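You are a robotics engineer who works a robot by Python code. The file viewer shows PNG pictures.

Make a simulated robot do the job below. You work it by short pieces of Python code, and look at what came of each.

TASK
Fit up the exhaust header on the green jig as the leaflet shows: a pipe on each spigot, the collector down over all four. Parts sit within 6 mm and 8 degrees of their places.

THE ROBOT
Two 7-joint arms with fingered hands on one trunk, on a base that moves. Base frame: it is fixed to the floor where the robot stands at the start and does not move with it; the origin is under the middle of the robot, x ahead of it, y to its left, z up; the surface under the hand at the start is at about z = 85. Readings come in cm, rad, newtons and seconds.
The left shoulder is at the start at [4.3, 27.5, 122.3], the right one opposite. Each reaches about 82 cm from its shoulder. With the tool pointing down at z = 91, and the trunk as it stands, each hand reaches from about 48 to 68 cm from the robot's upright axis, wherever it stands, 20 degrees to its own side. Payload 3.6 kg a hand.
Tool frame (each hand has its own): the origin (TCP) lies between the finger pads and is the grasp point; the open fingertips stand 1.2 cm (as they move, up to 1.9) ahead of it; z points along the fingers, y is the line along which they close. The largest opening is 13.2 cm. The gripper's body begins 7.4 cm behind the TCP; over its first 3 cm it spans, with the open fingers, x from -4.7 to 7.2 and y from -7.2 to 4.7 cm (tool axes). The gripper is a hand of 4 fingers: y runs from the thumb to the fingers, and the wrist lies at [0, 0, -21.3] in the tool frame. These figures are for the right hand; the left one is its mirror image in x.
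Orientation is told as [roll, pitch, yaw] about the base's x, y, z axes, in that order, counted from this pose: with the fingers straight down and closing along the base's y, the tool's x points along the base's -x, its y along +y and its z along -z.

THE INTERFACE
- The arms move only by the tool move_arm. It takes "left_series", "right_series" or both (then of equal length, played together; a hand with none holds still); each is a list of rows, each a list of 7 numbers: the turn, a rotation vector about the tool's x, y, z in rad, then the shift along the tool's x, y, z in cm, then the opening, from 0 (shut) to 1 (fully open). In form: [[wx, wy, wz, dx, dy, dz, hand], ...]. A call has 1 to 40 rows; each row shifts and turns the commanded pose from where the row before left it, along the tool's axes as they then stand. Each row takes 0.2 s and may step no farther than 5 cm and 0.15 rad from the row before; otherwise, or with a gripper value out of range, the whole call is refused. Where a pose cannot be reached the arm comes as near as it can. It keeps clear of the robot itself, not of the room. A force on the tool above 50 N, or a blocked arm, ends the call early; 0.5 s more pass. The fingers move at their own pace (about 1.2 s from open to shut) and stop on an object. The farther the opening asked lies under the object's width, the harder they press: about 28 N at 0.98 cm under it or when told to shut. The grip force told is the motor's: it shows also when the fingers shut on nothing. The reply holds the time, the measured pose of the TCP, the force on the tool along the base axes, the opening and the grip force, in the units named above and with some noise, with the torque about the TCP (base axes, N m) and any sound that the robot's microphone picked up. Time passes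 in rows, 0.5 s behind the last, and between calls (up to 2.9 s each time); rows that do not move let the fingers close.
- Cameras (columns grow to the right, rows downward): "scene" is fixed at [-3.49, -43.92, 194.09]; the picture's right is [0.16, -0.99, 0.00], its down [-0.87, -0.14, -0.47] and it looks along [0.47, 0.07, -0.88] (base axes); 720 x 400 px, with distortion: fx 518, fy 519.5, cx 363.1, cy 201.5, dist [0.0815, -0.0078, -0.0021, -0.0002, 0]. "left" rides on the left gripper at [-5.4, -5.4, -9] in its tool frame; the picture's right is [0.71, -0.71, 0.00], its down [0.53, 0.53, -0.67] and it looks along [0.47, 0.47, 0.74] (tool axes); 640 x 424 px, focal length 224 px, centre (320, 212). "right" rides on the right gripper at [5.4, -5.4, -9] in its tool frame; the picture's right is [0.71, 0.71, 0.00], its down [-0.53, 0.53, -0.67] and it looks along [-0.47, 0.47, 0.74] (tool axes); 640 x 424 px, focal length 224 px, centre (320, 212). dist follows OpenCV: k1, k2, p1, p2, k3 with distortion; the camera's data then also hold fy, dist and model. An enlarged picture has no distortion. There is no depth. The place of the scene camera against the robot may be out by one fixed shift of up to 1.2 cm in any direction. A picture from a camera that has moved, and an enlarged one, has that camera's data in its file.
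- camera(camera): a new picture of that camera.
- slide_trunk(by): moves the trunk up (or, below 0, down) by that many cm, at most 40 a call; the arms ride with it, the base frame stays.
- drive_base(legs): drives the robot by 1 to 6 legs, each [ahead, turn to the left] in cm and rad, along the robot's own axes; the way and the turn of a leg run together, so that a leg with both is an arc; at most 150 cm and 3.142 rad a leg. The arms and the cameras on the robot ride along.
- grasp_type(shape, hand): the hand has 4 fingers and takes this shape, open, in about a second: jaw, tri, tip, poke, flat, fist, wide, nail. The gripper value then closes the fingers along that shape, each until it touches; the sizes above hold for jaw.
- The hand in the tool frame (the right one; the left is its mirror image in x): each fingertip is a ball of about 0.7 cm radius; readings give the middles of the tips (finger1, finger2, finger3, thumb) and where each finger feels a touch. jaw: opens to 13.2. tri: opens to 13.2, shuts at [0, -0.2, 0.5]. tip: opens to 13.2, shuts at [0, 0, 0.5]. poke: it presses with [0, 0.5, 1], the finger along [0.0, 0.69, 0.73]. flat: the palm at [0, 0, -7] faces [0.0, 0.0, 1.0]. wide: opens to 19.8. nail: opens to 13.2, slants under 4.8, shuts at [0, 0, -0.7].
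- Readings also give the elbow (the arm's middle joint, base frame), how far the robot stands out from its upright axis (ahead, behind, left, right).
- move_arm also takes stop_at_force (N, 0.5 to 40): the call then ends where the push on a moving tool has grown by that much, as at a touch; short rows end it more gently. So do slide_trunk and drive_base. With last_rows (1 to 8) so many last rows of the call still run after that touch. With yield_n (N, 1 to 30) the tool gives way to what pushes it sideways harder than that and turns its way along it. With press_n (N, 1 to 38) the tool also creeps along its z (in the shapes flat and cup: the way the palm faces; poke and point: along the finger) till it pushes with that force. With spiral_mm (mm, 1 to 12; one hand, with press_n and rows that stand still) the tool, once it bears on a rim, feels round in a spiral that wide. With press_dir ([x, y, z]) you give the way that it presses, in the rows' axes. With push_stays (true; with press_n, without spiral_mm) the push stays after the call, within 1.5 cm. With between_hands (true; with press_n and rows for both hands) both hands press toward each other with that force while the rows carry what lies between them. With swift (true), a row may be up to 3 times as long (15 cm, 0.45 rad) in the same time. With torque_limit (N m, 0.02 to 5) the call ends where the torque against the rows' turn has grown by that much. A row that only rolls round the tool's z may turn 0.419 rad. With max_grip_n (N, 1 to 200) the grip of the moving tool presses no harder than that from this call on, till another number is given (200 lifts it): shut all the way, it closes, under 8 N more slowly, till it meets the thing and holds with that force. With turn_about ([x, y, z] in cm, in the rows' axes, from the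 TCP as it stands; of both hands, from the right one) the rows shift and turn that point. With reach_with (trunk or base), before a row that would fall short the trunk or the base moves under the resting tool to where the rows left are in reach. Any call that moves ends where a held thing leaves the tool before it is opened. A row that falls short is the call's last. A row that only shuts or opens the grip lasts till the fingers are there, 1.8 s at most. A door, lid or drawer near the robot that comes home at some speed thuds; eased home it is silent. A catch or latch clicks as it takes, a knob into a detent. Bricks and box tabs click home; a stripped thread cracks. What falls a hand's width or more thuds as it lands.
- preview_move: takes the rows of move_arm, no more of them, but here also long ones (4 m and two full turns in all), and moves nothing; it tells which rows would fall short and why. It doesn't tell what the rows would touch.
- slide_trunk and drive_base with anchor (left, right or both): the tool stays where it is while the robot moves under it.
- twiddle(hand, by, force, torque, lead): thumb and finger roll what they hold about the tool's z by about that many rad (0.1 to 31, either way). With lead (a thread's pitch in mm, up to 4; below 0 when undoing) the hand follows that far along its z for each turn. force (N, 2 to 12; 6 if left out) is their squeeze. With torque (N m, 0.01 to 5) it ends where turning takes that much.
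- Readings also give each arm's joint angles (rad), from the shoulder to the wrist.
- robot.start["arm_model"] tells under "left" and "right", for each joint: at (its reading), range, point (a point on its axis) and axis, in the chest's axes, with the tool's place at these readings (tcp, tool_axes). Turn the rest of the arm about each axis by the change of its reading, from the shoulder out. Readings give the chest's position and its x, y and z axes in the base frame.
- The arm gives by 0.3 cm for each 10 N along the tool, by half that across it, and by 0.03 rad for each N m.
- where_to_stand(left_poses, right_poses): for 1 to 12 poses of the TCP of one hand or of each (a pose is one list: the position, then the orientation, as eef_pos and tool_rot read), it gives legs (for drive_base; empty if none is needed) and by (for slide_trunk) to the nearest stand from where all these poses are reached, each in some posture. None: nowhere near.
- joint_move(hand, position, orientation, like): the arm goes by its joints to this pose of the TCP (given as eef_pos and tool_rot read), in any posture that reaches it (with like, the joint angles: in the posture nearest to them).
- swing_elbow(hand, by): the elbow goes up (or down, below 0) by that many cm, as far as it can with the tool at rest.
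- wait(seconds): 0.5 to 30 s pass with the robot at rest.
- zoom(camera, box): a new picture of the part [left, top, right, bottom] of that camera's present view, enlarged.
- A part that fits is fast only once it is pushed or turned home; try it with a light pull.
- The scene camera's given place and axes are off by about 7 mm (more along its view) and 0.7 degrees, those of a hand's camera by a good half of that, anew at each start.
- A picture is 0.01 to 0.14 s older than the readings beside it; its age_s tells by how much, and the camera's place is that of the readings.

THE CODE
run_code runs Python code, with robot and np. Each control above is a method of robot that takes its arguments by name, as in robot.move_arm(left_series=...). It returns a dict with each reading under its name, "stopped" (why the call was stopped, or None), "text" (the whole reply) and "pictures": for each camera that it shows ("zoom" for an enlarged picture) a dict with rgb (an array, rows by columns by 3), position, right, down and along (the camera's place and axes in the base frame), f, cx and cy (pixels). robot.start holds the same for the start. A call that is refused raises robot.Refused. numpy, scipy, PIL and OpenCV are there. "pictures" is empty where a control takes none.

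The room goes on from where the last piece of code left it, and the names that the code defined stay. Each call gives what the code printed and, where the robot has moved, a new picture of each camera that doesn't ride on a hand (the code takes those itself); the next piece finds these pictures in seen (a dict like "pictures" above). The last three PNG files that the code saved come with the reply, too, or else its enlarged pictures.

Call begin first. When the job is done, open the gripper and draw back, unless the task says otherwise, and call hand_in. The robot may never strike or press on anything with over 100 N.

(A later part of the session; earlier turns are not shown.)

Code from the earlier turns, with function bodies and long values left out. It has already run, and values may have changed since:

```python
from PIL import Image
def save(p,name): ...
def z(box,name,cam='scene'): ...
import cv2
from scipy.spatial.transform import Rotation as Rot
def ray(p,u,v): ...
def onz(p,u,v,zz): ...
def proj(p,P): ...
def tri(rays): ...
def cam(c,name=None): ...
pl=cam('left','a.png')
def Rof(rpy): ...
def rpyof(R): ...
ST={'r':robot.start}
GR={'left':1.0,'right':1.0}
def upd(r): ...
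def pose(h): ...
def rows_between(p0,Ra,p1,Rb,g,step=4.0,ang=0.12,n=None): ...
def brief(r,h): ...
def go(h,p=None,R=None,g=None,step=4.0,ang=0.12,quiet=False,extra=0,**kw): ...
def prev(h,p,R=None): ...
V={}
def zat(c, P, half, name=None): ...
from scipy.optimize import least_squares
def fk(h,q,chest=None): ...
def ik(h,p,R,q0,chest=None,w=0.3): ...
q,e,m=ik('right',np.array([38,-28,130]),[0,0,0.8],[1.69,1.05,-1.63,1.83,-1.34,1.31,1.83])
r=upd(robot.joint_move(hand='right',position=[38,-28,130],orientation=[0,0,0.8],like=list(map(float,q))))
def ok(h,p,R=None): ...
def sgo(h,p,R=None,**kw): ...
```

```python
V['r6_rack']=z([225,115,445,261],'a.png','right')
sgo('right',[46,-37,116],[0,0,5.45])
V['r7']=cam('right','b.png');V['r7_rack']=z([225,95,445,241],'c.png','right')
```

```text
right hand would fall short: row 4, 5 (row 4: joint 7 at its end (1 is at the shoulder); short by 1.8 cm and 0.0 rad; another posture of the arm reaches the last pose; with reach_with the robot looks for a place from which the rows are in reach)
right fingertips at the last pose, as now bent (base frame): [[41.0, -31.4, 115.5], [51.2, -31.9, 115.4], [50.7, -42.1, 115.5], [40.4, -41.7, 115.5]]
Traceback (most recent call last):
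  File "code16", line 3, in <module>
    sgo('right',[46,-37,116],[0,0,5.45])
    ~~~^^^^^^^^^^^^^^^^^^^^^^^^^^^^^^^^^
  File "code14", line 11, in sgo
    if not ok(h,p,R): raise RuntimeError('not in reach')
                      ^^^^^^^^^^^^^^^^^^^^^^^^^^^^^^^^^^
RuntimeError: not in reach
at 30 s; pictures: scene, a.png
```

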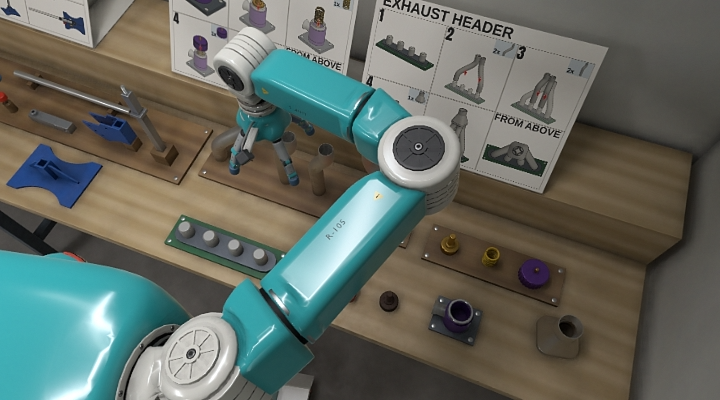

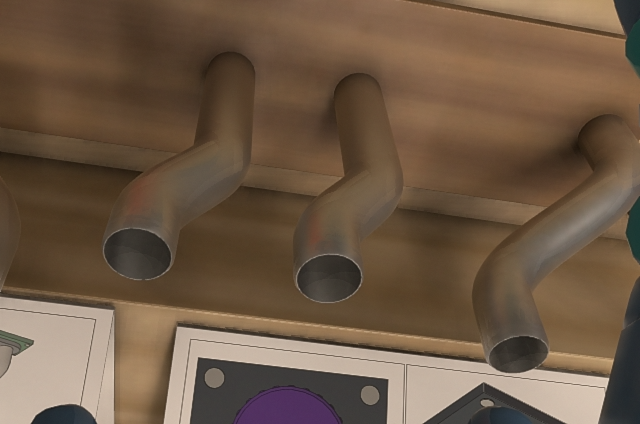

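```python
sgo('right',[46,-33,117],[0,0,5.15])
V['r7']=cam('right');V['r7_rack']=z([215,105,445,257],'a.png','right')
sgo('right',[50,-40,119],[0,0,3.2],quiet=True)
sgo('right',[54,-44,119],[0,0,0.9])
V['r8']=cam('right','b.png');V['r8_rack']=z([215,65,445,217],'c.png','right')
print(ST['r']['right_joint angles'])
```

```text
right t 30.9 pos [ 45.97 -32.74 116.88] rot [-0.003 -0.005 -1.138] F [-0.3, -0.1, -0.6] M [0.02, -0.01, 0.06] w 13.17 gf 0.0 stop None
right t 38.9 pos [ 54.01 -43.86 118.83] rot [-0.004  0.002  0.896] F [0.4, 0.5, 0.2] M [0.04, -0.02, 0.03] w 13.17 gf 0.0 stop None
[1.494, 1.197, -1.518, 1.225, -1.332, 1.45, 0.984]
at 39 s; pictures: scene, a.png, b.png, c.png
```

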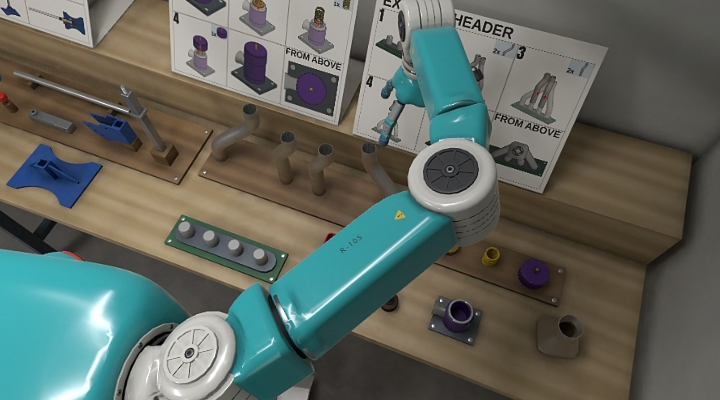

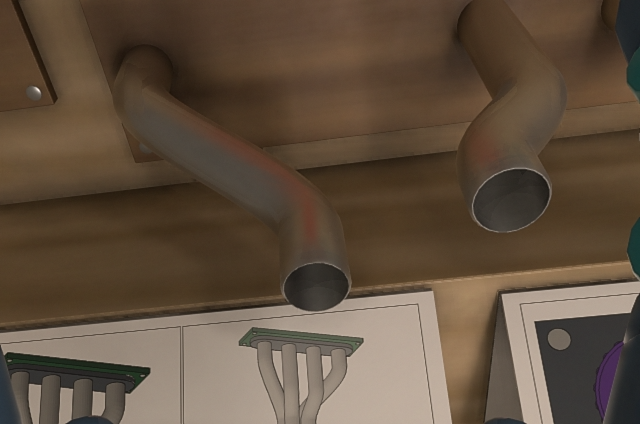

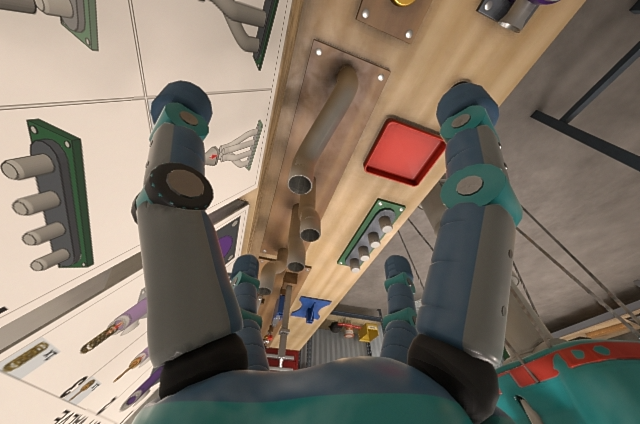

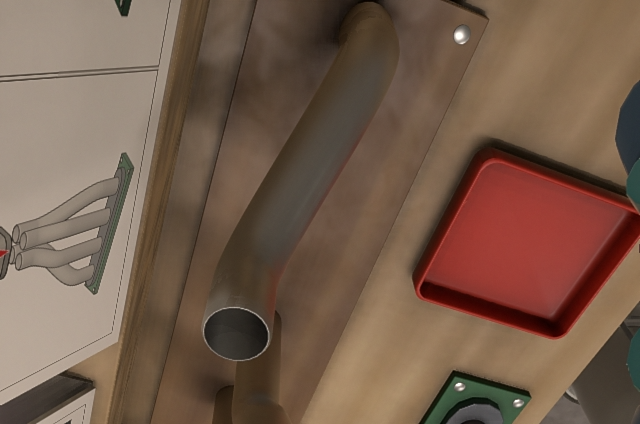

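```python
OBS={
's_jig':dict(S1=(157,99),S2=(271,141),S3=(385,185),S4=(502,229),A=(150,63),B=(89,164),C=(615,235),D=(561,345)),
'r1_jig':dict(S1=(388,389),S2=(352,329),S3=(310,258),S4=(260,174),A=(354,396),B=(431,364),C=(174,113),D=(269,53)),
'r2_jig':dict(S4=(381,103),S3=(346,215),S2=(316,307),S1=(292,385),A=(236,371),B=(323,385),RA=(34,357)),
'r3_jig':dict(S1=(128,213),S2=(249,237),S3=(365,260),S4=(477,283),A=(75,107),B=(78,215),C=(545,211),D=(507,301)),
'r4_jig':dict(S1=(282,73),S2=(300,184),S3=(315,272),S4=(328,343),C=(372,340),D=(297,346)),
's_rack':dict(T1=(209,73),T2=(303,141),T3=(397,172),T4=(506,168),RA=(95,229)),
'r1_rack':dict(T1=(359,392),RA=(547,228)),
'r5_rack':dict(T1=(456,248),T2=(288,299),C=(100,19)),
'r6_rack':dict(T1=(518,354),T2=(329,278),T3=(138,254)),
'r7_rack':dict(T3=(512,200),T4=(316,287)),
'r8_rack':dict(T4=(237,333),C=(460,386),D=(519,403)),
}
def corr(p,x):
    # x: 3 shift (camera axes), 3 rotvec (camera axes)
    M=np.stack([p['right'],p['down'],p['along']],1);U,_,Vt=np.linalg.svd(M);M=U@Vt
    q=dict(p);q['position']=np.array(p['position'])+M@x[:3];M2=M@Rot.from_rotvec(x[3:6]).as_matrix()
    q['right'],q['down'],q['along']=M2.T
    return q
def bundle(OBS):
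    names=sorted({k for o in OBS.values() for k in o});views=list(OBS)
    X0=np.array([tri([ray(V[v],*o[k]) for v,o in OBS.items() if k in o])[0] for k in names])
    n=len(names)
    def f(x,det=False):
        X=x[:3*n].reshape(n,3);cs={'r':x[3*n:3*n+6],'s':x[3*n+6:3*n+12],'l':x[3*n+12:3*n+18]};pv=x[3*n+18:].reshape(-1,6)
        out=[];D={}
        for i,v in enumerate(views):
            p=corr(corr(V[v],cs[v[0]]),pv[i])
            ks=list(OBS[v]);e=proj(p,X[[names.index(k) for k in ks]])-np.array([OBS[v][k] for k in ks])
            out.append(e.ravel()/1.0);D[v]=dict(zip(ks,np.round(e,1).tolist()))
            s=0.05 if v[0]=='s' else 1
            out.append(pv[i]/(np.array([.05]*3+[.0015]*3)*s))
        out+= [cs['r']/np.array([.3]*3+[.006]*3),cs['l']/np.array([.3]*3+[.006]*3),cs['s']/np.array([1.]*3+[.012]*3)]
        return D if det else np.concatenate(out)
    s=least_squares(f,np.r_[X0.ravel(),np.zeros(18+6*len(views))],loss='soft_l1')
    x=s.x
    return dict(zip(names,x[:3*n].reshape(n,3))),{'r':x[3*n:3*n+6],'s':x[3*n+6:3*n+12],'l':x[3*n+12:3*n+18]},f(x,True),dict(zip(views,x[3*n+18:].reshape(-1,6)))
PT,CAL,D,PV=bundle(OBS)
for k,v in PT.items():print(k,np.round(v,2))
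print({k:np.round(v,4) for k,v in CAL.items()})
for v in D:print(v,D[v],np.round(PV[v],3))
print([np.linalg.norm(PT['S%d'%i]-PT['S%d'%(i+1)]) for i in (1,2,3)])
```

```text
A [42.07  5.5  86.62]
B [36.38  6.67 86.62]
C [ 36.83 -19.15  86.57]
D [ 31.13 -17.94  86.53]
RA [54.89  4.45 86.65]
S1 [38.44  2.57 90.88]
S2 [37.22 -3.29 90.86]
S3 [35.96 -9.13 90.82]
S4 [ 34.72 -15.    90.8 ]
T1 [ 61.37  -8.78 105.11]
T2 [ 55.51 -18.44 105.41]
T3 [ 53.84 -26.77 105.27]
T4 [ 55.69 -35.47 105.07]
{'r': array([-0.1462, -0.2132, -0.2373,  0.0012,  0.0013, -0.0029]), 's': array([ 0.0971,  0.6708, -0.1615,  0.0021, -0.0026, -0.0007]), 'l': array([-0.,  0.,  0.,  0., -0., -0.])}
s_jig {'S1': [0.4, 0.5], 'S2': [-0.5, 0.4], 'S3': [0.1, -0.1], 'S4': [0.5, -0.3], 'A': [0.1, -0.2], 'B': [-0.4, -0.2], 'C': [0.0, 0.5], 'D': [-0.1, -0.3]} [ 0.  0.  0. -0.  0. -0.]
r1_jig {'S1': [-0.0, 0.5], 'S2': [-0.3, -0.0], 'S3': [0.2, -0.1], 'S4': [0.4, 0.2], 'A': [0.2, -0.2], 'B': [-0.5, -0.4], 'C': [-0.4, 0.4], 'D': [0.3, -0.1]} [ 0.     0.011  0.007 -0.    -0.     0.   ]
r2_jig {'S4': [-0.0, -0.5], 'S3': [-0.2, -0.2], 'S2': [0.4, 0.4], 'S1': [0.2, 0.2], 'A': [-0.1, -0.1], 'B': [-0.1, -0.1], 'RA': [-0.0, -0.0]} [ 0.013 -0.019 -0.009  0.001  0.001 -0.   ]
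r3_jig {'S1': [-0.2, -0.2], 'S2': [0.3, -0.1], 'S3': [-0.3, 0.4], 'S4': [-1.6, -0.4], 'A': [-0.1, 0.1], 'B': [0.1, 0.3], 'C': [0.3, -0.2], 'D': [-0.0, 0.0]} [-0.064 -0.004  0.003  0.    -0.002 -0.001]
r4_jig {'S1': [0.1, -0.0], 'S2': [1.0, -0.0], 'S3': [0.3, -0.1], 'S4': [-0.5, 1.1], 'C': [-0.2, 0.0], 'D': [0.1, 0.0]} [ 0.032  0.03   0.002 -0.001  0.001  0.   ]
s_rack {'T1': [-0.3, -0.0], 'T2': [-0.4, -0.1], 'T3': [0.4, -0.3], 'T4': [-0.2, 0.6], 'RA': [0.3, -0.4]} [-0. -0. -0.  0. -0.  0.]
r1_rack {'T1': [-0.1, 0.4], 'RA': [0.5, -0.2]} [ 0.008  0.01  -0.007 -0.     0.    -0.   ]
r5_rack {'T1': [0.0, -0.1], 'T2': [0.1, 0.0], 'C': [0.2, -0.3]} [ 0.011 -0.016  0.     0.001  0.     0.   ]
r6_rack {'T1': [-0.3, -0.2], 'T2': [-0.3, -0.0], 'T3': [-0.1, -0.4]} [-0.043 -0.052  0.005  0.001 -0.001  0.   ]
r7_rack {'T3': [0.3, 0.1], 'T4': [-0.1, 0.1]} [ 0.01   0.017 -0.004 -0.     0.     0.   ]
r8_rack {'T4': [-0.2, 0.1], 'C': [0.3, 0.5], 'D': [0.1, -0.5]} [ 0.     0.005 -0.003 -0.     0.    -0.   ]
[np.float64(5.990769878354041), np.float64(5.974542206099853), np.float64(5.998883665579799)]
at 39 s; pictures: none, as the robot has not moved
```

```python
def C(p,c,v=None):
    q=corr(p,CAL[c[0]])
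    if v is not None and v in PV: q=corr(q,PV[v])
    return q
def CV(v): return C(V[v],v,v)
def circ(c,r,n=60,ax=(0,0,1)):
    ax=np.array(ax,float);ax/=np.linalg.norm(ax)
    a=np.cross(ax,[0,1,0.01]);a/=np.linalg.norm(a);b=np.cross(ax,a)
    t=np.linspace(0,2*np.pi,n,endpoint=False)
    return np.array(c)+r*(np.outer(np.cos(t),a)+np.outer(np.sin(t),b))
def overlay(p,ptsets,name=None,scale=2,box=None,gain=1.0,ret=False):
    im=np.clip(np.asarray(p['rgb']).astype(float)*gain,0,255).astype('uint8')
    if box is None: box=[0,0,im.shape[1],im.shape[0]]
    im=im[box[1]:box[3],box[0]:box[2]]
    im=cv2.resize(im,None,fx=scale,fy=scale,interpolation=cv2.INTER_CUBIC)
    cols=[(255,0,0),(0,255,0),(0,160,255),(255,255,0),(255,0,255),(0,255,255)]
    for i,P in enumerate(ptsets):
        for u,v in proj(p,P):
            x=(u-box[0]+0.5)*scale-0.5;y=(v-box[1]+0.5)*scale-0.5
            if abs(x)<5000 and abs(y)<5000: cv2.circle(im,(int(round(x)),int(round(y))),1,cols[i%6],-1)
    if name: Image.fromarray(im).save(name)
    if ret: return im
# rim radius from silhouette widths
for v,k,a,b in [('r7_rack','T4',(282,286),(351,286)),('r6_rack','T3',(103,252),(172,256)),('r6_rack','T2',(296,279),(362,277)),('r8_rack','T4',(202,331),(271,335))]:
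    p=CV(v);zz=PT[k][2];print(v,k,np.linalg.norm(onz(p,*a,zz)-onz(p,*b,zz))/2)
B0={1:(60.3,0.9),2:(56.2,-15.3),3:(54.4,-23.7),4:(50.3,-44.0)}
sets=[circ(PT['T%d'%i],1.6) for i in (1,2,3,4)]+[np.vstack([circ([*B0[i],86.3],1.6) for i in B0])]
overlay(CV('r6_rack'),sets,'a.png',gain=1.5);overlay(CV('s_rack'),sets,'b.png',gain=1.6);overlay(CV('r7_rack'),sets,'c.png',gain=1.5)
```

```text
r7_rack T4 1.5282401149791816
r6_rack T3 1.4952747849669237
r6_rack T2 1.4778024601082114
r8_rack T4 1.531763755469024
at 39 s; pictures: a.png, b.png, c.png
```

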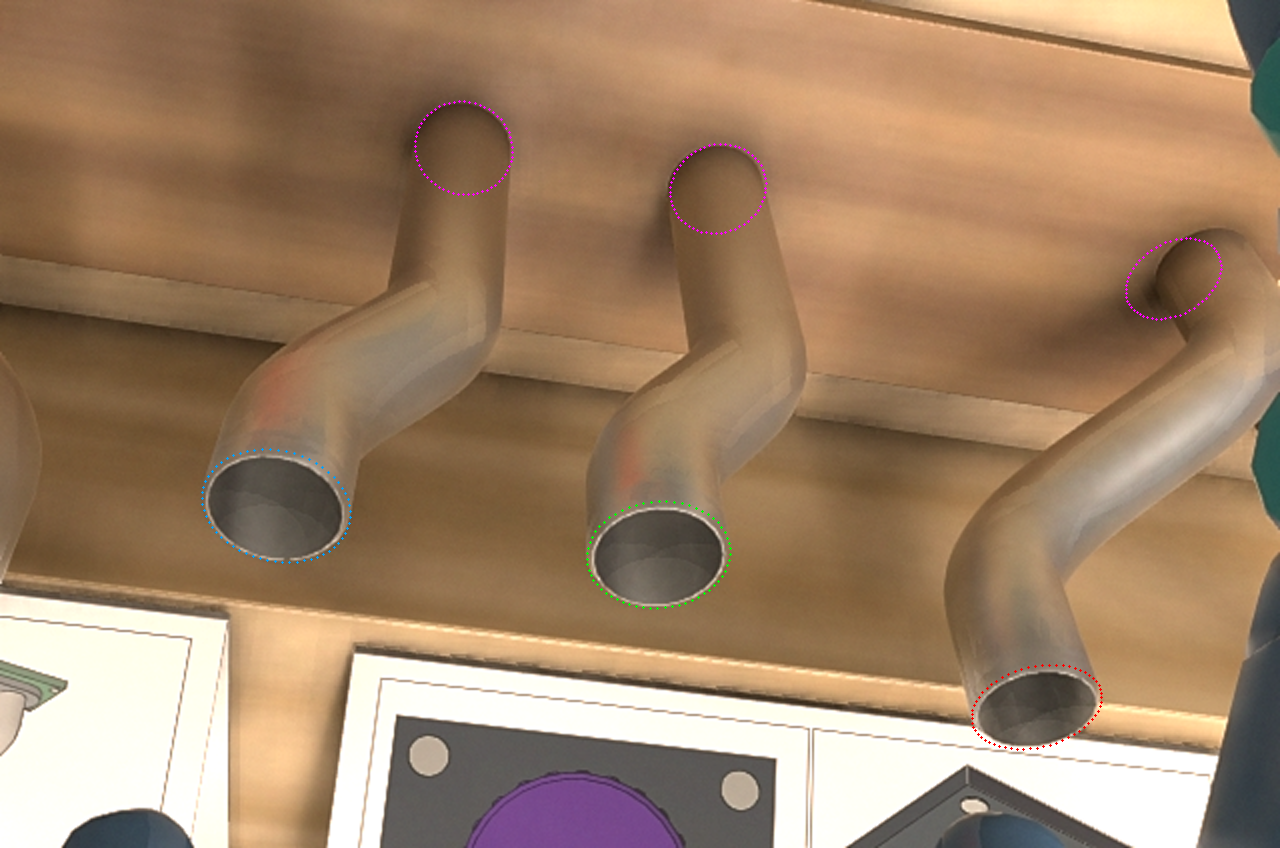

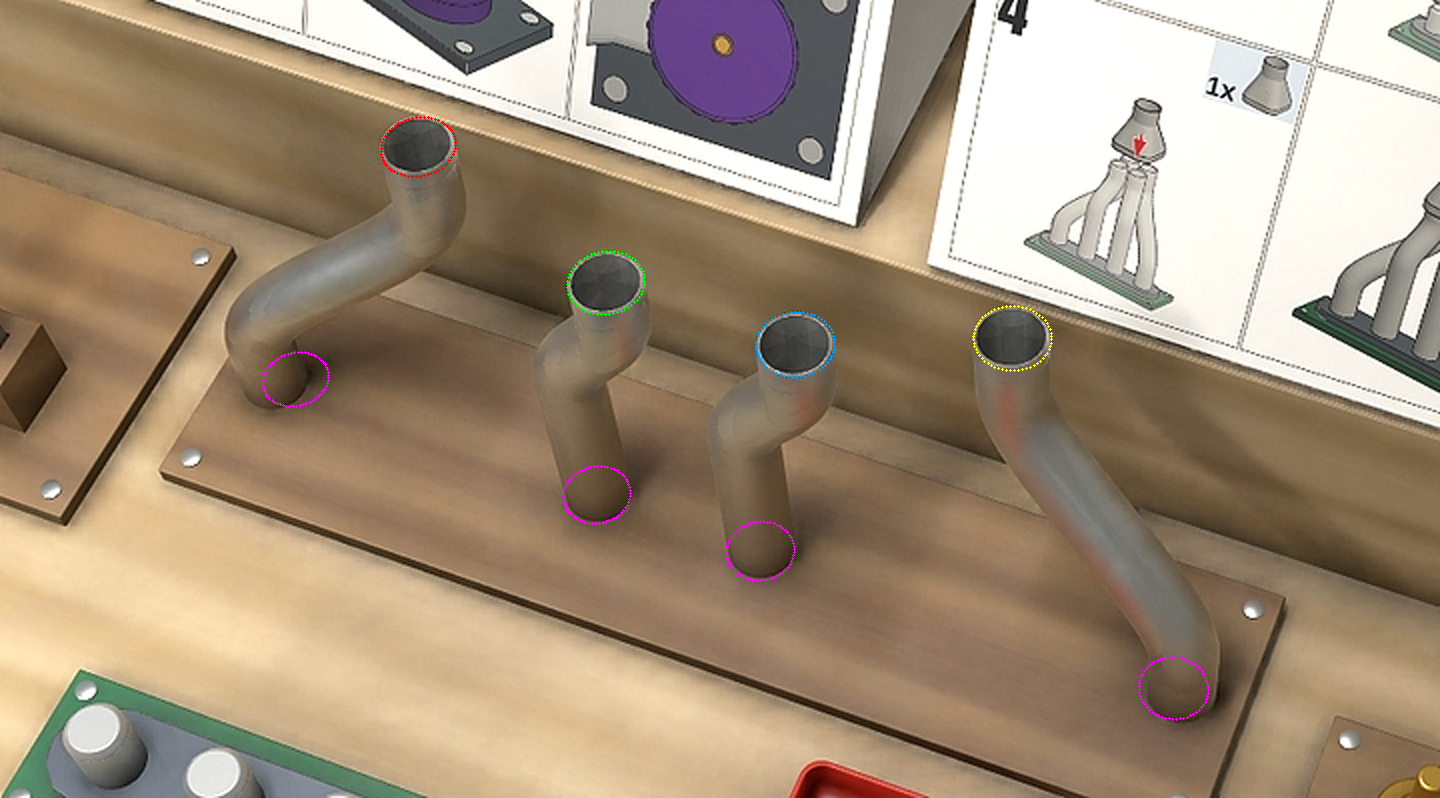

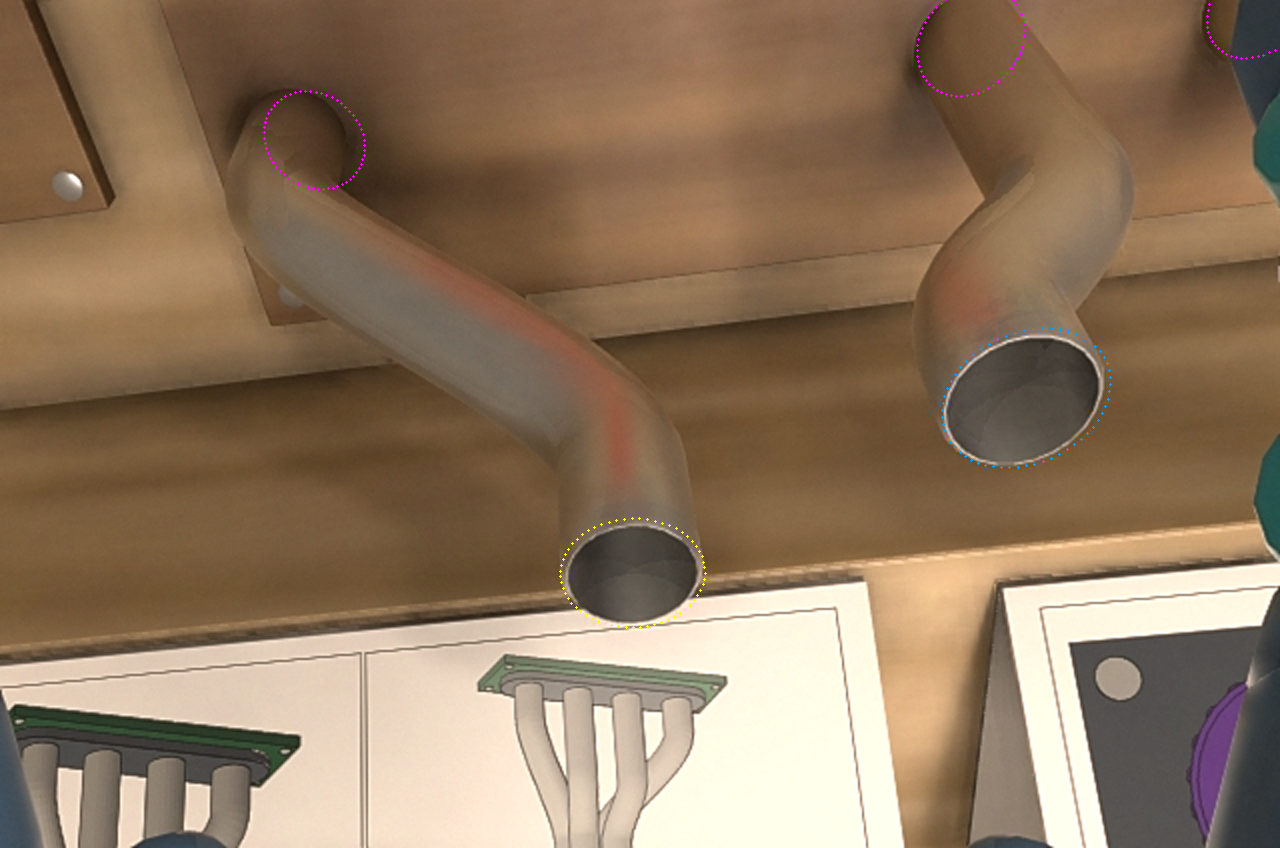

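```python
Lf=z([455,112,575,179],'a.png')
im=Lf['rgb']
Image.fromarray(cv2.resize(np.asarray(im)[120:399,170:560],None,fx=3,fy=3,interpolation=cv2.INTER_CUBIC)).save('a.png')
print({k:v for k,v in Lf.items() if k!='rgb'})
```

```text
{'position': array([ -3.49, -43.92, 194.09]), 'right': array([ 0.1584, -0.9874,  0.    ]), 'down': array([-0.8697, -0.1396, -0.4734]), 'along': array([ 0.4674,  0.075 , -0.8809]), 'f': 3094.6, 'cx': -537.9, 'cy': 529.7, 'age_s': 0.116}
at 39 s; pictures: a.png
```

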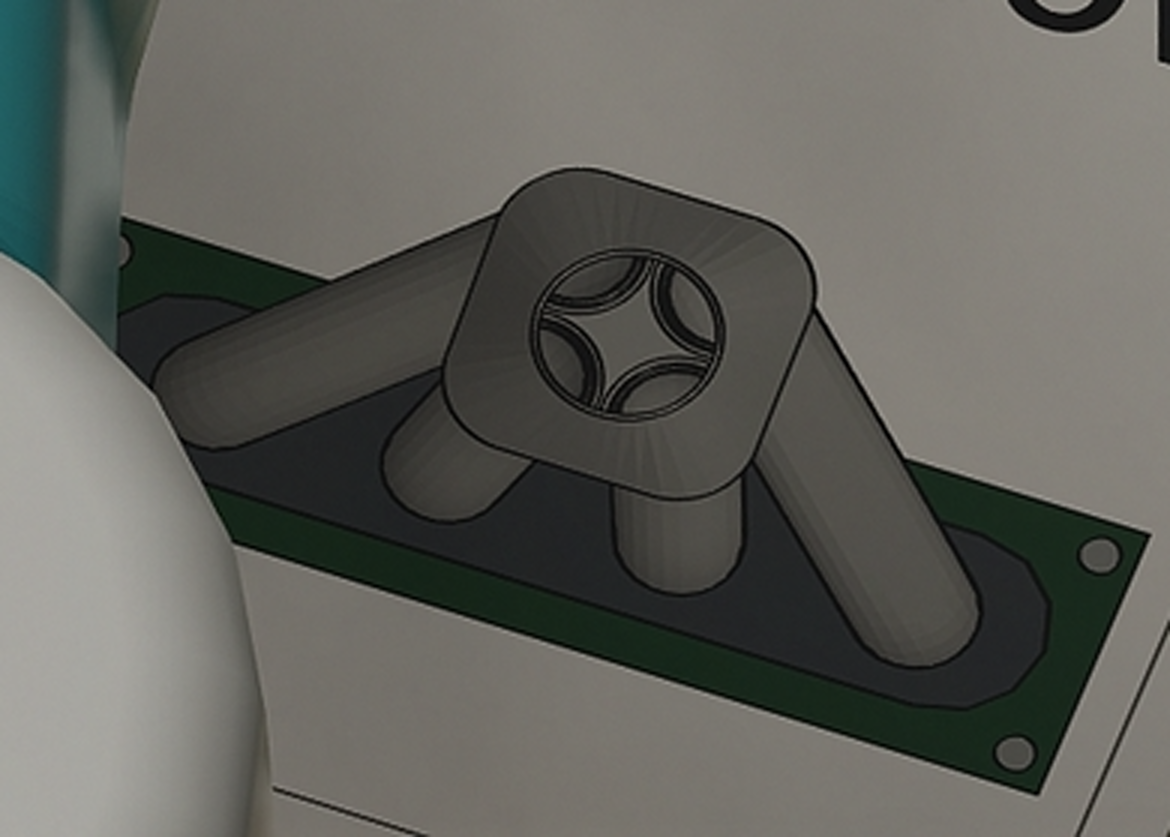

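```python
sgo('right',[44,-50,117],[0,0,2.4],quiet=True)
sgo('right',[30,-64,112],[0,0,3.8])
V['r9']=cam('right','b.png')
V['r9_col']=zat('right',[27,-79,90],12,'c.png')
Lf=z([455,112,575,179],'a.png')
im=Lf['rgb']
Image.fromarray(cv2.resize(np.asarray(im)[120:399,170:560],None,fx=3,fy=3,interpolation=cv2.INTER_CUBIC)).save('a.png')
```

```text
right t 45.4 pos [ 29.92 -63.87 112.02] rot [-0.003  0.    -2.49 ] F [-0.4, -0.2, 0.4] M [0.0, 0.03, 0.02] w 13.17 gf 0.1 stop None
at 45 s; pictures: scene, b.png, c.png, a.png
```

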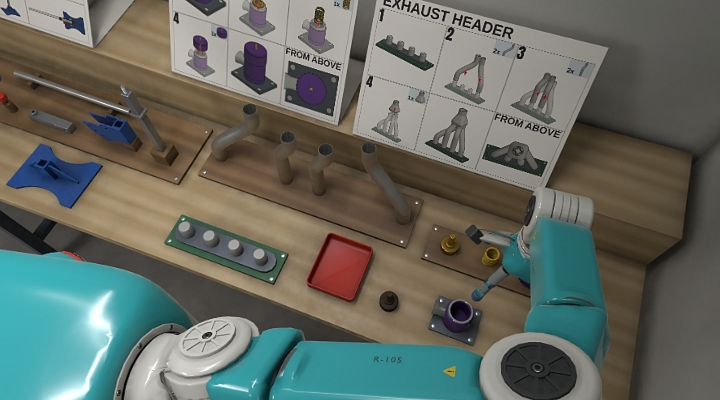

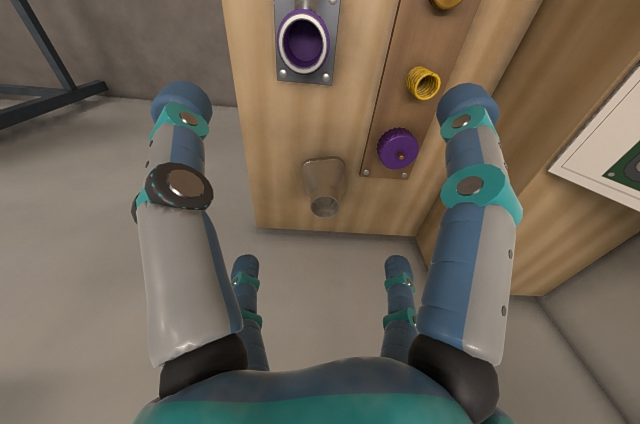

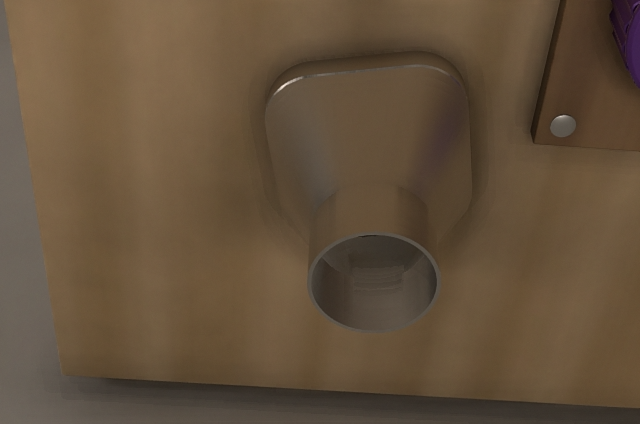

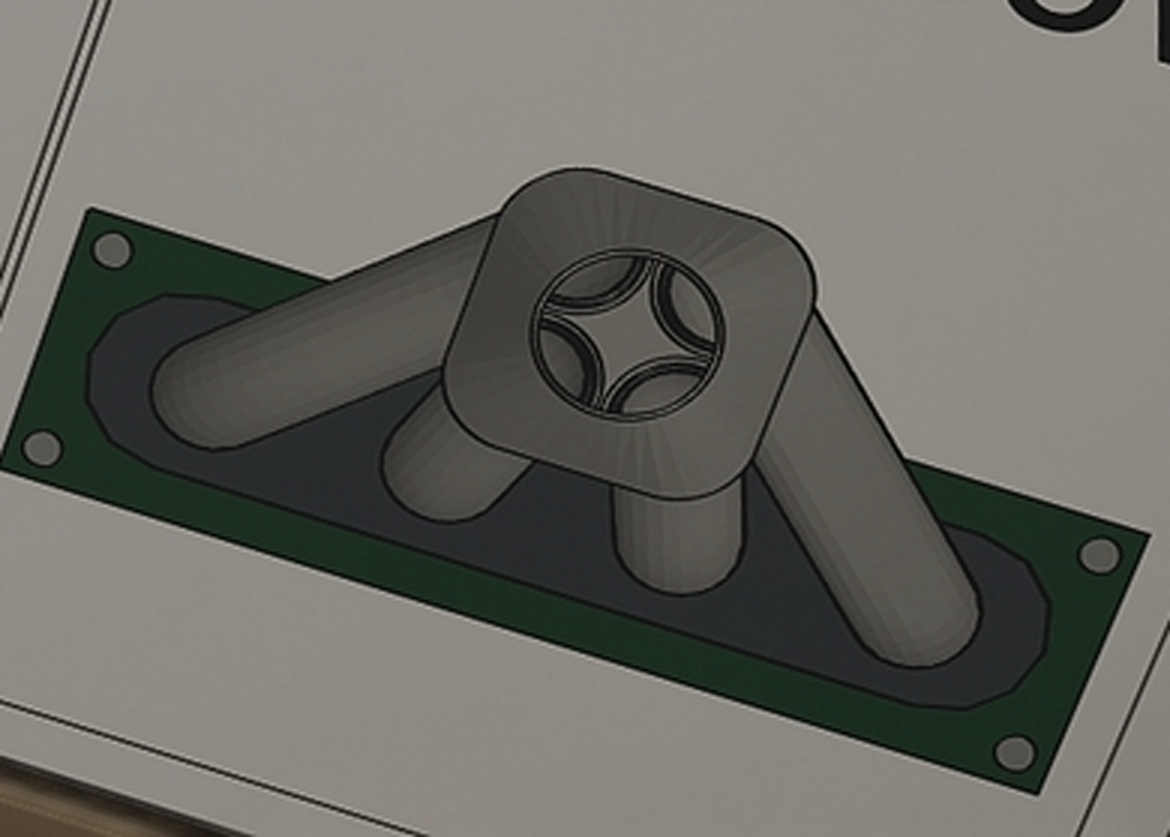

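```python
print(np.linalg.norm(PT['A']-PT['C']),np.linalg.norm(PT['A']-PT['B']),np.linalg.norm(PT['C']-PT['D']))
big=cv2.resize(np.asarray(Lf['rgb'])[120:399,170:560],None,fx=3,fy=3,interpolation=cv2.INTER_CUBIC)
src=np.float32([(112,250),(1099,555),(1015,753),(42,449)])
s=45
def px(u,v): return (640+u*s,520-v*s)
dst=np.float32([px(-12.6,2.9),px(12.6,2.9),px(12.6,-2.9),px(-12.6,-2.9)])
H=cv2.getPerspectiveTransform(src,dst)
w=cv2.warpPerspective(np.clip(big*1.8,0,255).astype('uint8'),H,(1280,720))
for u in range(-14,15):
    for v in range(-4,12):
        cv2.circle(w,tuple(int(a) for a in px(u,v)),2 if (u and v) else 3,(255,0,0),-1)
Image.fromarray(w).save('a.png')
```

```text
25.20164786565606 5.7997289673278525 5.81879501925628
at 45 s; pictures: a.png
```

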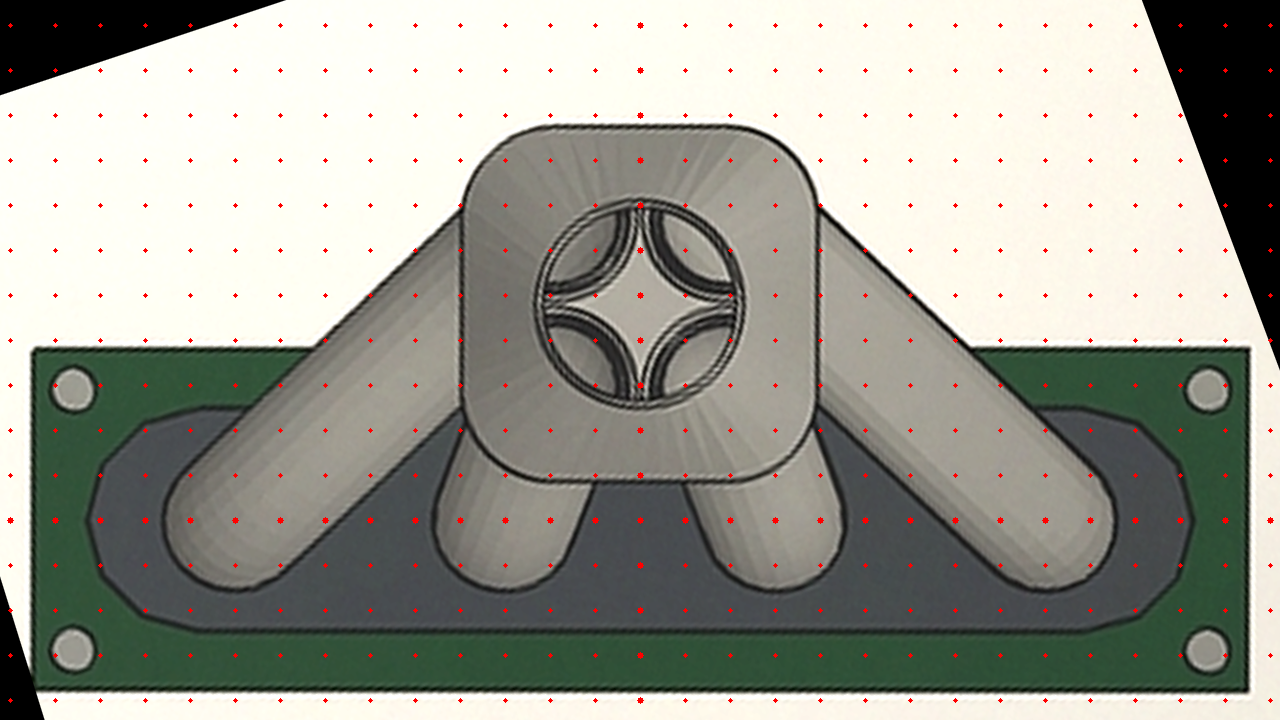

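```python
sgo('right',[40,-40,116],[0,0,2.6],quiet=True)
sgo('right',[40,-12,114],[0,0,2.36],g=0.25,extra=4)
sgo('left',[40,24,124],[0,0,1.2],quiet=True)
sgo('left',[40,18,116],[0,0,2.36])
V['l1']=cam('left','a.png')
V['l1_jig']=zat('left',[37,-7,88],20,'b.png')
zat('left',[40,-12,118],10,'c.png')
print(ST['r']['right_fingertips'],ST['r']['left_joint angles'])
```

```text
right t 50.7 pos [ 40.01 -11.83 114.09] rot [-2.000e-03  2.000e-03  2.362e+00] F [-0.2, 0.2, 0.1] M [0.02, 0.0, -0.04] w 3.21 gf 0.1 stop None
left t 56.0 pos [ 40.01  18.07 115.99] rot [-5.000e-03 -2.000e-03  2.362e+00] F [-0.3, -0.4, 0.3] M [0.0, -0.01, 0.0] w 13.19 gf 0.1 stop None
[[2.3, 0.01, 0.57], [0.01, 2.26, 0.53], [-2.26, -0.02, 0.49], [-0.03, -2.29, 0.63]] [1.501, 0.99, -1.396, 2.012, -1.494, 1.424, 2.112]
at 56 s; pictures: scene, a.png, b.png, c.png
```

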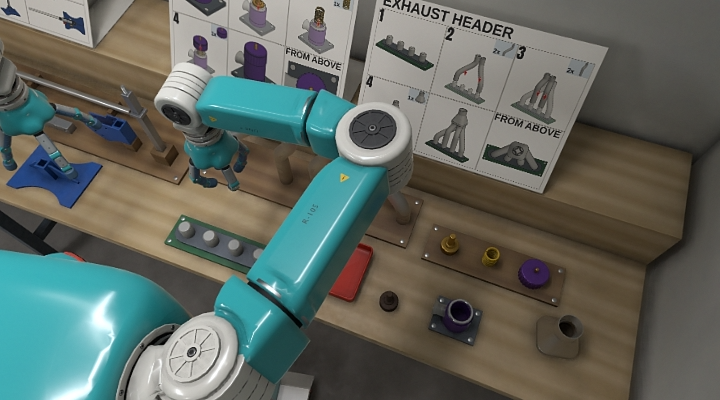

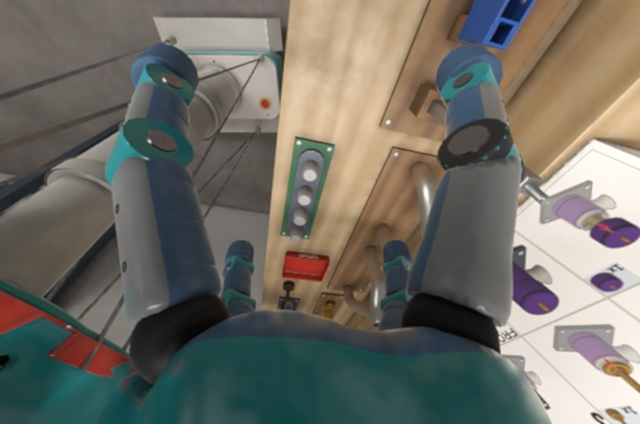

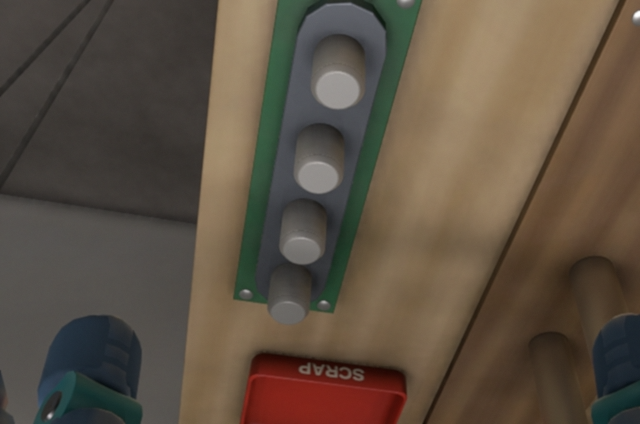

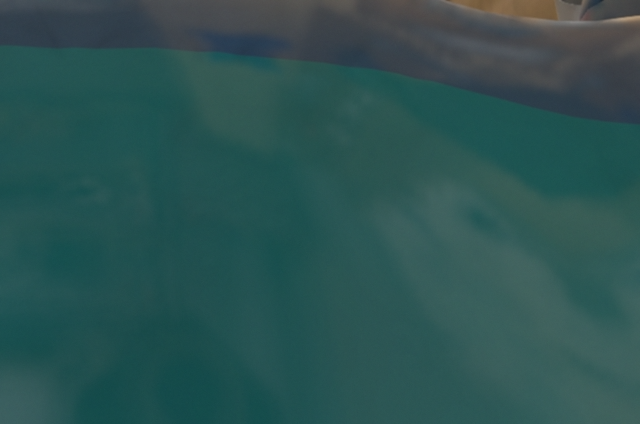

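```python
def Rx(a): return Rot.from_euler('x',a).as_matrix()
def Ry(a): return Rot.from_euler('y',a).as_matrix()
def Rz(a): return Rot.from_euler('z',a).as_matrix()
sgo('left',[40,16,112],Rx(-0.6)@Rof([0,0,2.36]))
V['l2']=cam('left','a.png')
V['l2_jig']=zat('left',[37,-7,88],16,'b.png')
zat('left',[40,-12,117],9,'c.png')
print(ST['r']['left_joint angles'])
```

```text
left t 58.5 pos [ 39.79  15.98 112.07] rot [0.45  0.411 2.455] F [-0.9, -0.1, 0.0] M [0.0, -0.02, 0.01] w 13.19 gf 0.1 stop None
[1.105, 1.178, -1.23, 2.035, -1.367, 0.89, 1.731]
at 58 s; pictures: scene, a.png, b.png, c.png
```

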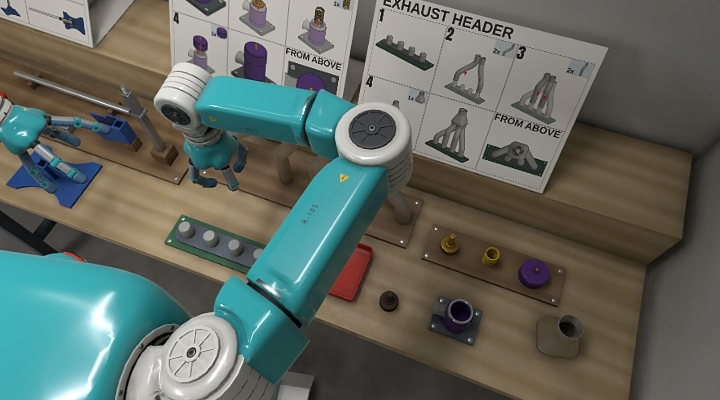

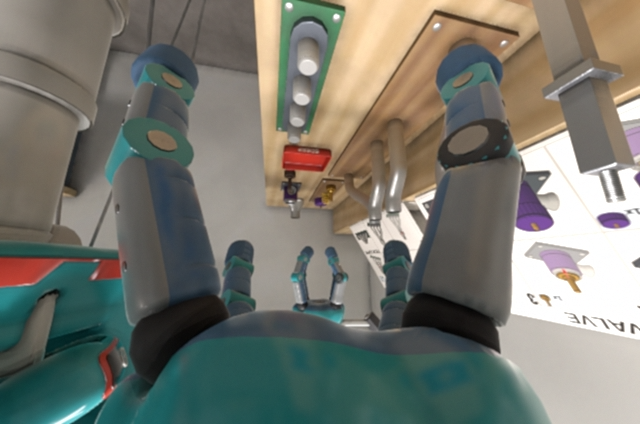

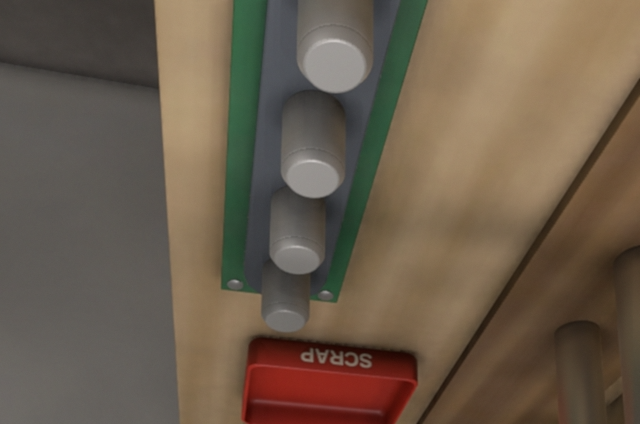

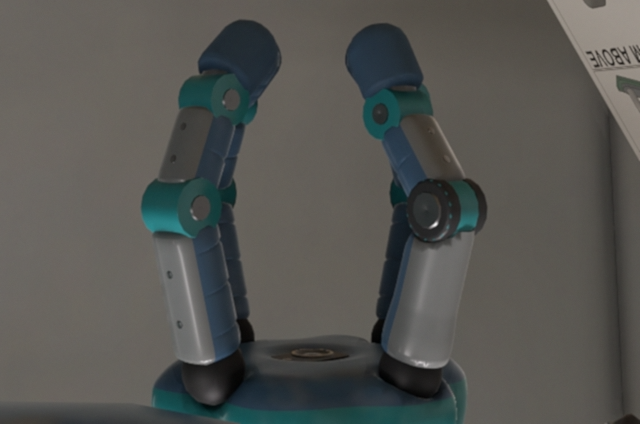

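```python
V['l0']=pl
OBS['l1_jig']=dict(S1=(338,89),S2=(319,176),S3=(303,248),S4=(288,311),C=(324,306),D=(246,294))
OBS['l2_jig']=dict(S1=(334,65),S2=(314,178),S3=(297,259),S4=(285,321),C=(326,295),D=(235,285))
OBS['l2']=dict(A=(337,17),B=(289,7),RA=(437,26))
OBS['l0']=dict(S1=(295,143),S2=(329,118),S3=(369,92),S4=(414,63),A=(270,127),B=(291,154),C=(426,13),D=(438,61))
PT,CAL,D,PV=bundle(OBS)
for k,v in PT.items():print(k,np.round(v,2))
print({k:np.round(v,4) for k,v in CAL.items()})
for v in D:
    if v[0]=='l':print(v,D[v],np.round(PV[v],3))
S=np.array([PT['S%d'%i] for i in (1,2,3,4)])
JC=S.mean(0);U=(S[0]-S[3]);U[2]=0;U/=np.linalg.norm(U);Wv=np.array([U[1],-U[0],0])
print(JC,U,Wv,np.degrees(np.arctan2(Wv[1],Wv[0])))
def J(u,v,zz): return np.array([*(JC+u*U+v*Wv)[:2],zz])
def toJ(P): d=np.array(P)-JC; return np.array([d@U,d@Wv,P[2]])
p=CV('r3_jig')
overlay(p,[np.vstack([circ(J(u,0,90.84),1.1) for u in (9,3,-3,-9)]),np.vstack([circ(J(u,0,90.0),1.42) for u in (9,3,-3,-9)]),np.vstack([circ(J(u,0,87.2),1.42) for u in (9,3,-3,-9)])],'a.png',box=[60,100,420,320],scale=4)
```

```text
A [42.1   5.53 86.12]
B [36.42  6.7  86.15]
C [ 36.82 -19.15  86.1 ]
D [ 31.13 -17.93  86.08]
RA [54.96  4.5  86.12]
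S1 [38.47  2.58 90.45]
S2 [37.26 -3.28 90.42]
S3 [35.98 -9.12 90.37]
S4 [ 34.72 -14.99  90.36]
T1 [ 61.4   -8.8  104.67]
T2 [ 55.53 -18.45 104.98]
T3 [ 53.85 -26.78 104.86]
T4 [ 55.69 -35.48 104.65]
{'r': array([-0.1345, -0.4614,  0.0683,  0.0023,  0.0007, -0.0019]), 's': array([ 6.140e-02,  7.341e-01,  1.558e-01,  8.000e-04, -2.100e-03,
        1.000e-04]), 'l': array([ 1.281e-01,  6.533e-01,  3.553e-01, -6.400e-03, -2.000e-04,
        5.500e-03])}
l1_jig {'S1': [-0.7, -0.6], 'S2': [-0.3, -0.1], 'S3': [-0.9, 0.7], 'S4': [0.3, 0.5], 'C': [0.6, -0.9], 'D': [0.5, -0.1]} [-0.025 -0.015 -0.005  0.001 -0.    -0.   ]
l2_jig {'S1': [0.5, 0.1], 'S2': [-0.5, -0.0], 'S3': [0.1, -0.4], 'S4': [0.1, -0.6], 'C': [-0.2, 1.2], 'D': [0.0, 0.1]} [ 0.011 -0.004  0.001 -0.     0.     0.   ]
l2 {'A': [-0.1, 0.5], 'B': [0.3, 0.0], 'RA': [0.1, 0.1]} [ 0.005  0.011  0.009 -0.     0.     0.   ]
l0 {'S1': [0.4, -1.5], 'S2': [0.5, 0.8], 'S3': [-0.1, 1.1], 'S4': [0.7, 0.0], 'A': [-1.5, 0.0], 'B': [-0.0, 0.3], 'C': [0.0, -0.1], 'D': [-0.0, 0.1]} [ 0.01   0.016  0.001 -0.     0.     0.   ]
[36.60761807 -6.19990803 90.39787951] [0.20861381 0.9779981  0.        ] [ 0.9779981  -0.20861381  0.        ] -12.041130463646166
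at 58 s; pictures: a.png
```

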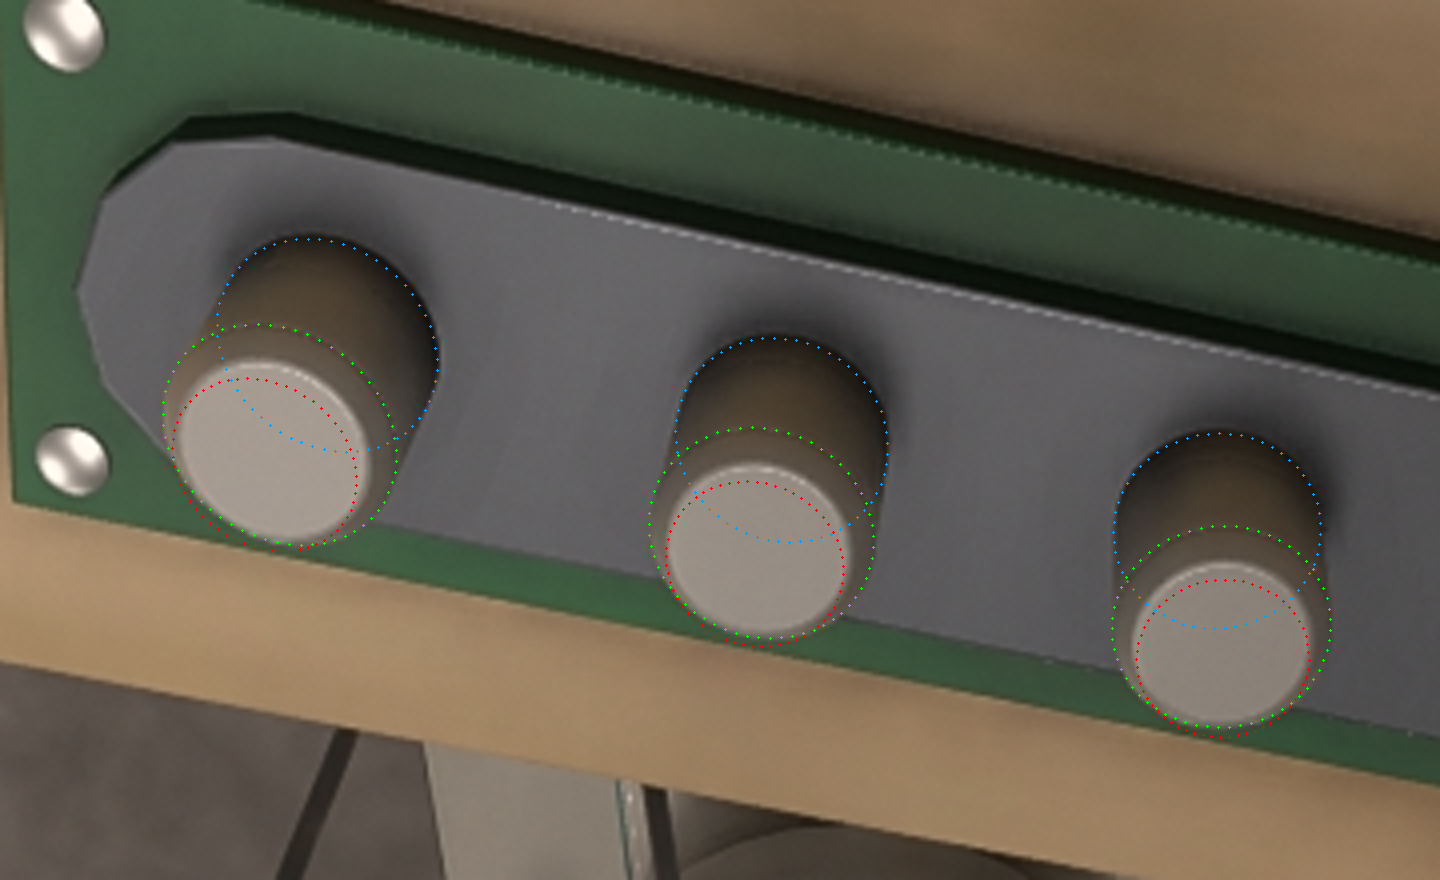

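```python
print('leaf corner',tri([ray(CV('s_rack'),430,112),ray(CV('r6_rack'),178,324),ray(CV('r5_rack'),331,338)]))
print('leaf dot',tri([ray(CV('s_rack'),361,22),ray(CV('r5_rack'),422,381),ray(CV('r6'),324,269)]))
print('leaf2 corner',tri([ray(CV('s_rack'),464,133),ray(CV('r6_rack'),113,304),ray(CV('r7_rack'),433,290)]))
B0={1:(60.45,1.9),2:(56.2,-15.3),3:(54.4,-23.7),4:(50.2,-44.6)}
sets=[np.vstack([circ([*B0[i],85.9],1.6,40) for i in B0])]
a=overlay(CV('r6_rack'),sets,gain=1.5,box=[520,80,640,200],scale=4,ret=True)
b=overlay(CV('s_rack'),sets,gain=1.7,box=[80,120,200,240],scale=4,ret=True)
c=overlay(CV('r1_rack'),sets,gain=1.5,box=[430,190,550,310],scale=4,ret=True)
d=overlay(CV('r7_rack'),sets,gain=1.7,box=[90,10,210,130],scale=4,ret=True)
e=overlay(CV('s_rack'),sets,gain=1.7,box=[530,270,650,390],scale=4,ret=True)
f=overlay(CV('r8_rack'),sets,gain=1.7,box=[310,0,430,120],scale=4,ret=True)
Image.fromarray(np.vstack([np.hstack([a,b,c]),np.hstack([d,e,f])])).save('a.png')
```

```text
leaf corner (array([ 64.09543077, -27.27971446,  99.25817459]), [0.14990161259331752, 0.14771273964181036, 0.08270013546307359])
leaf dot (array([ 68.37099478, -20.67139924, 105.2639518 ]), [0.09640584037702898, 0.1370635067465055, 0.08213795508475225])
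leaf2 corner (array([ 62.44383749, -30.75225898,  99.21098943]), [0.058222132675593154, 0.19321153058605373, 0.1381660738988834])
at 58 s; pictures: a.png
```

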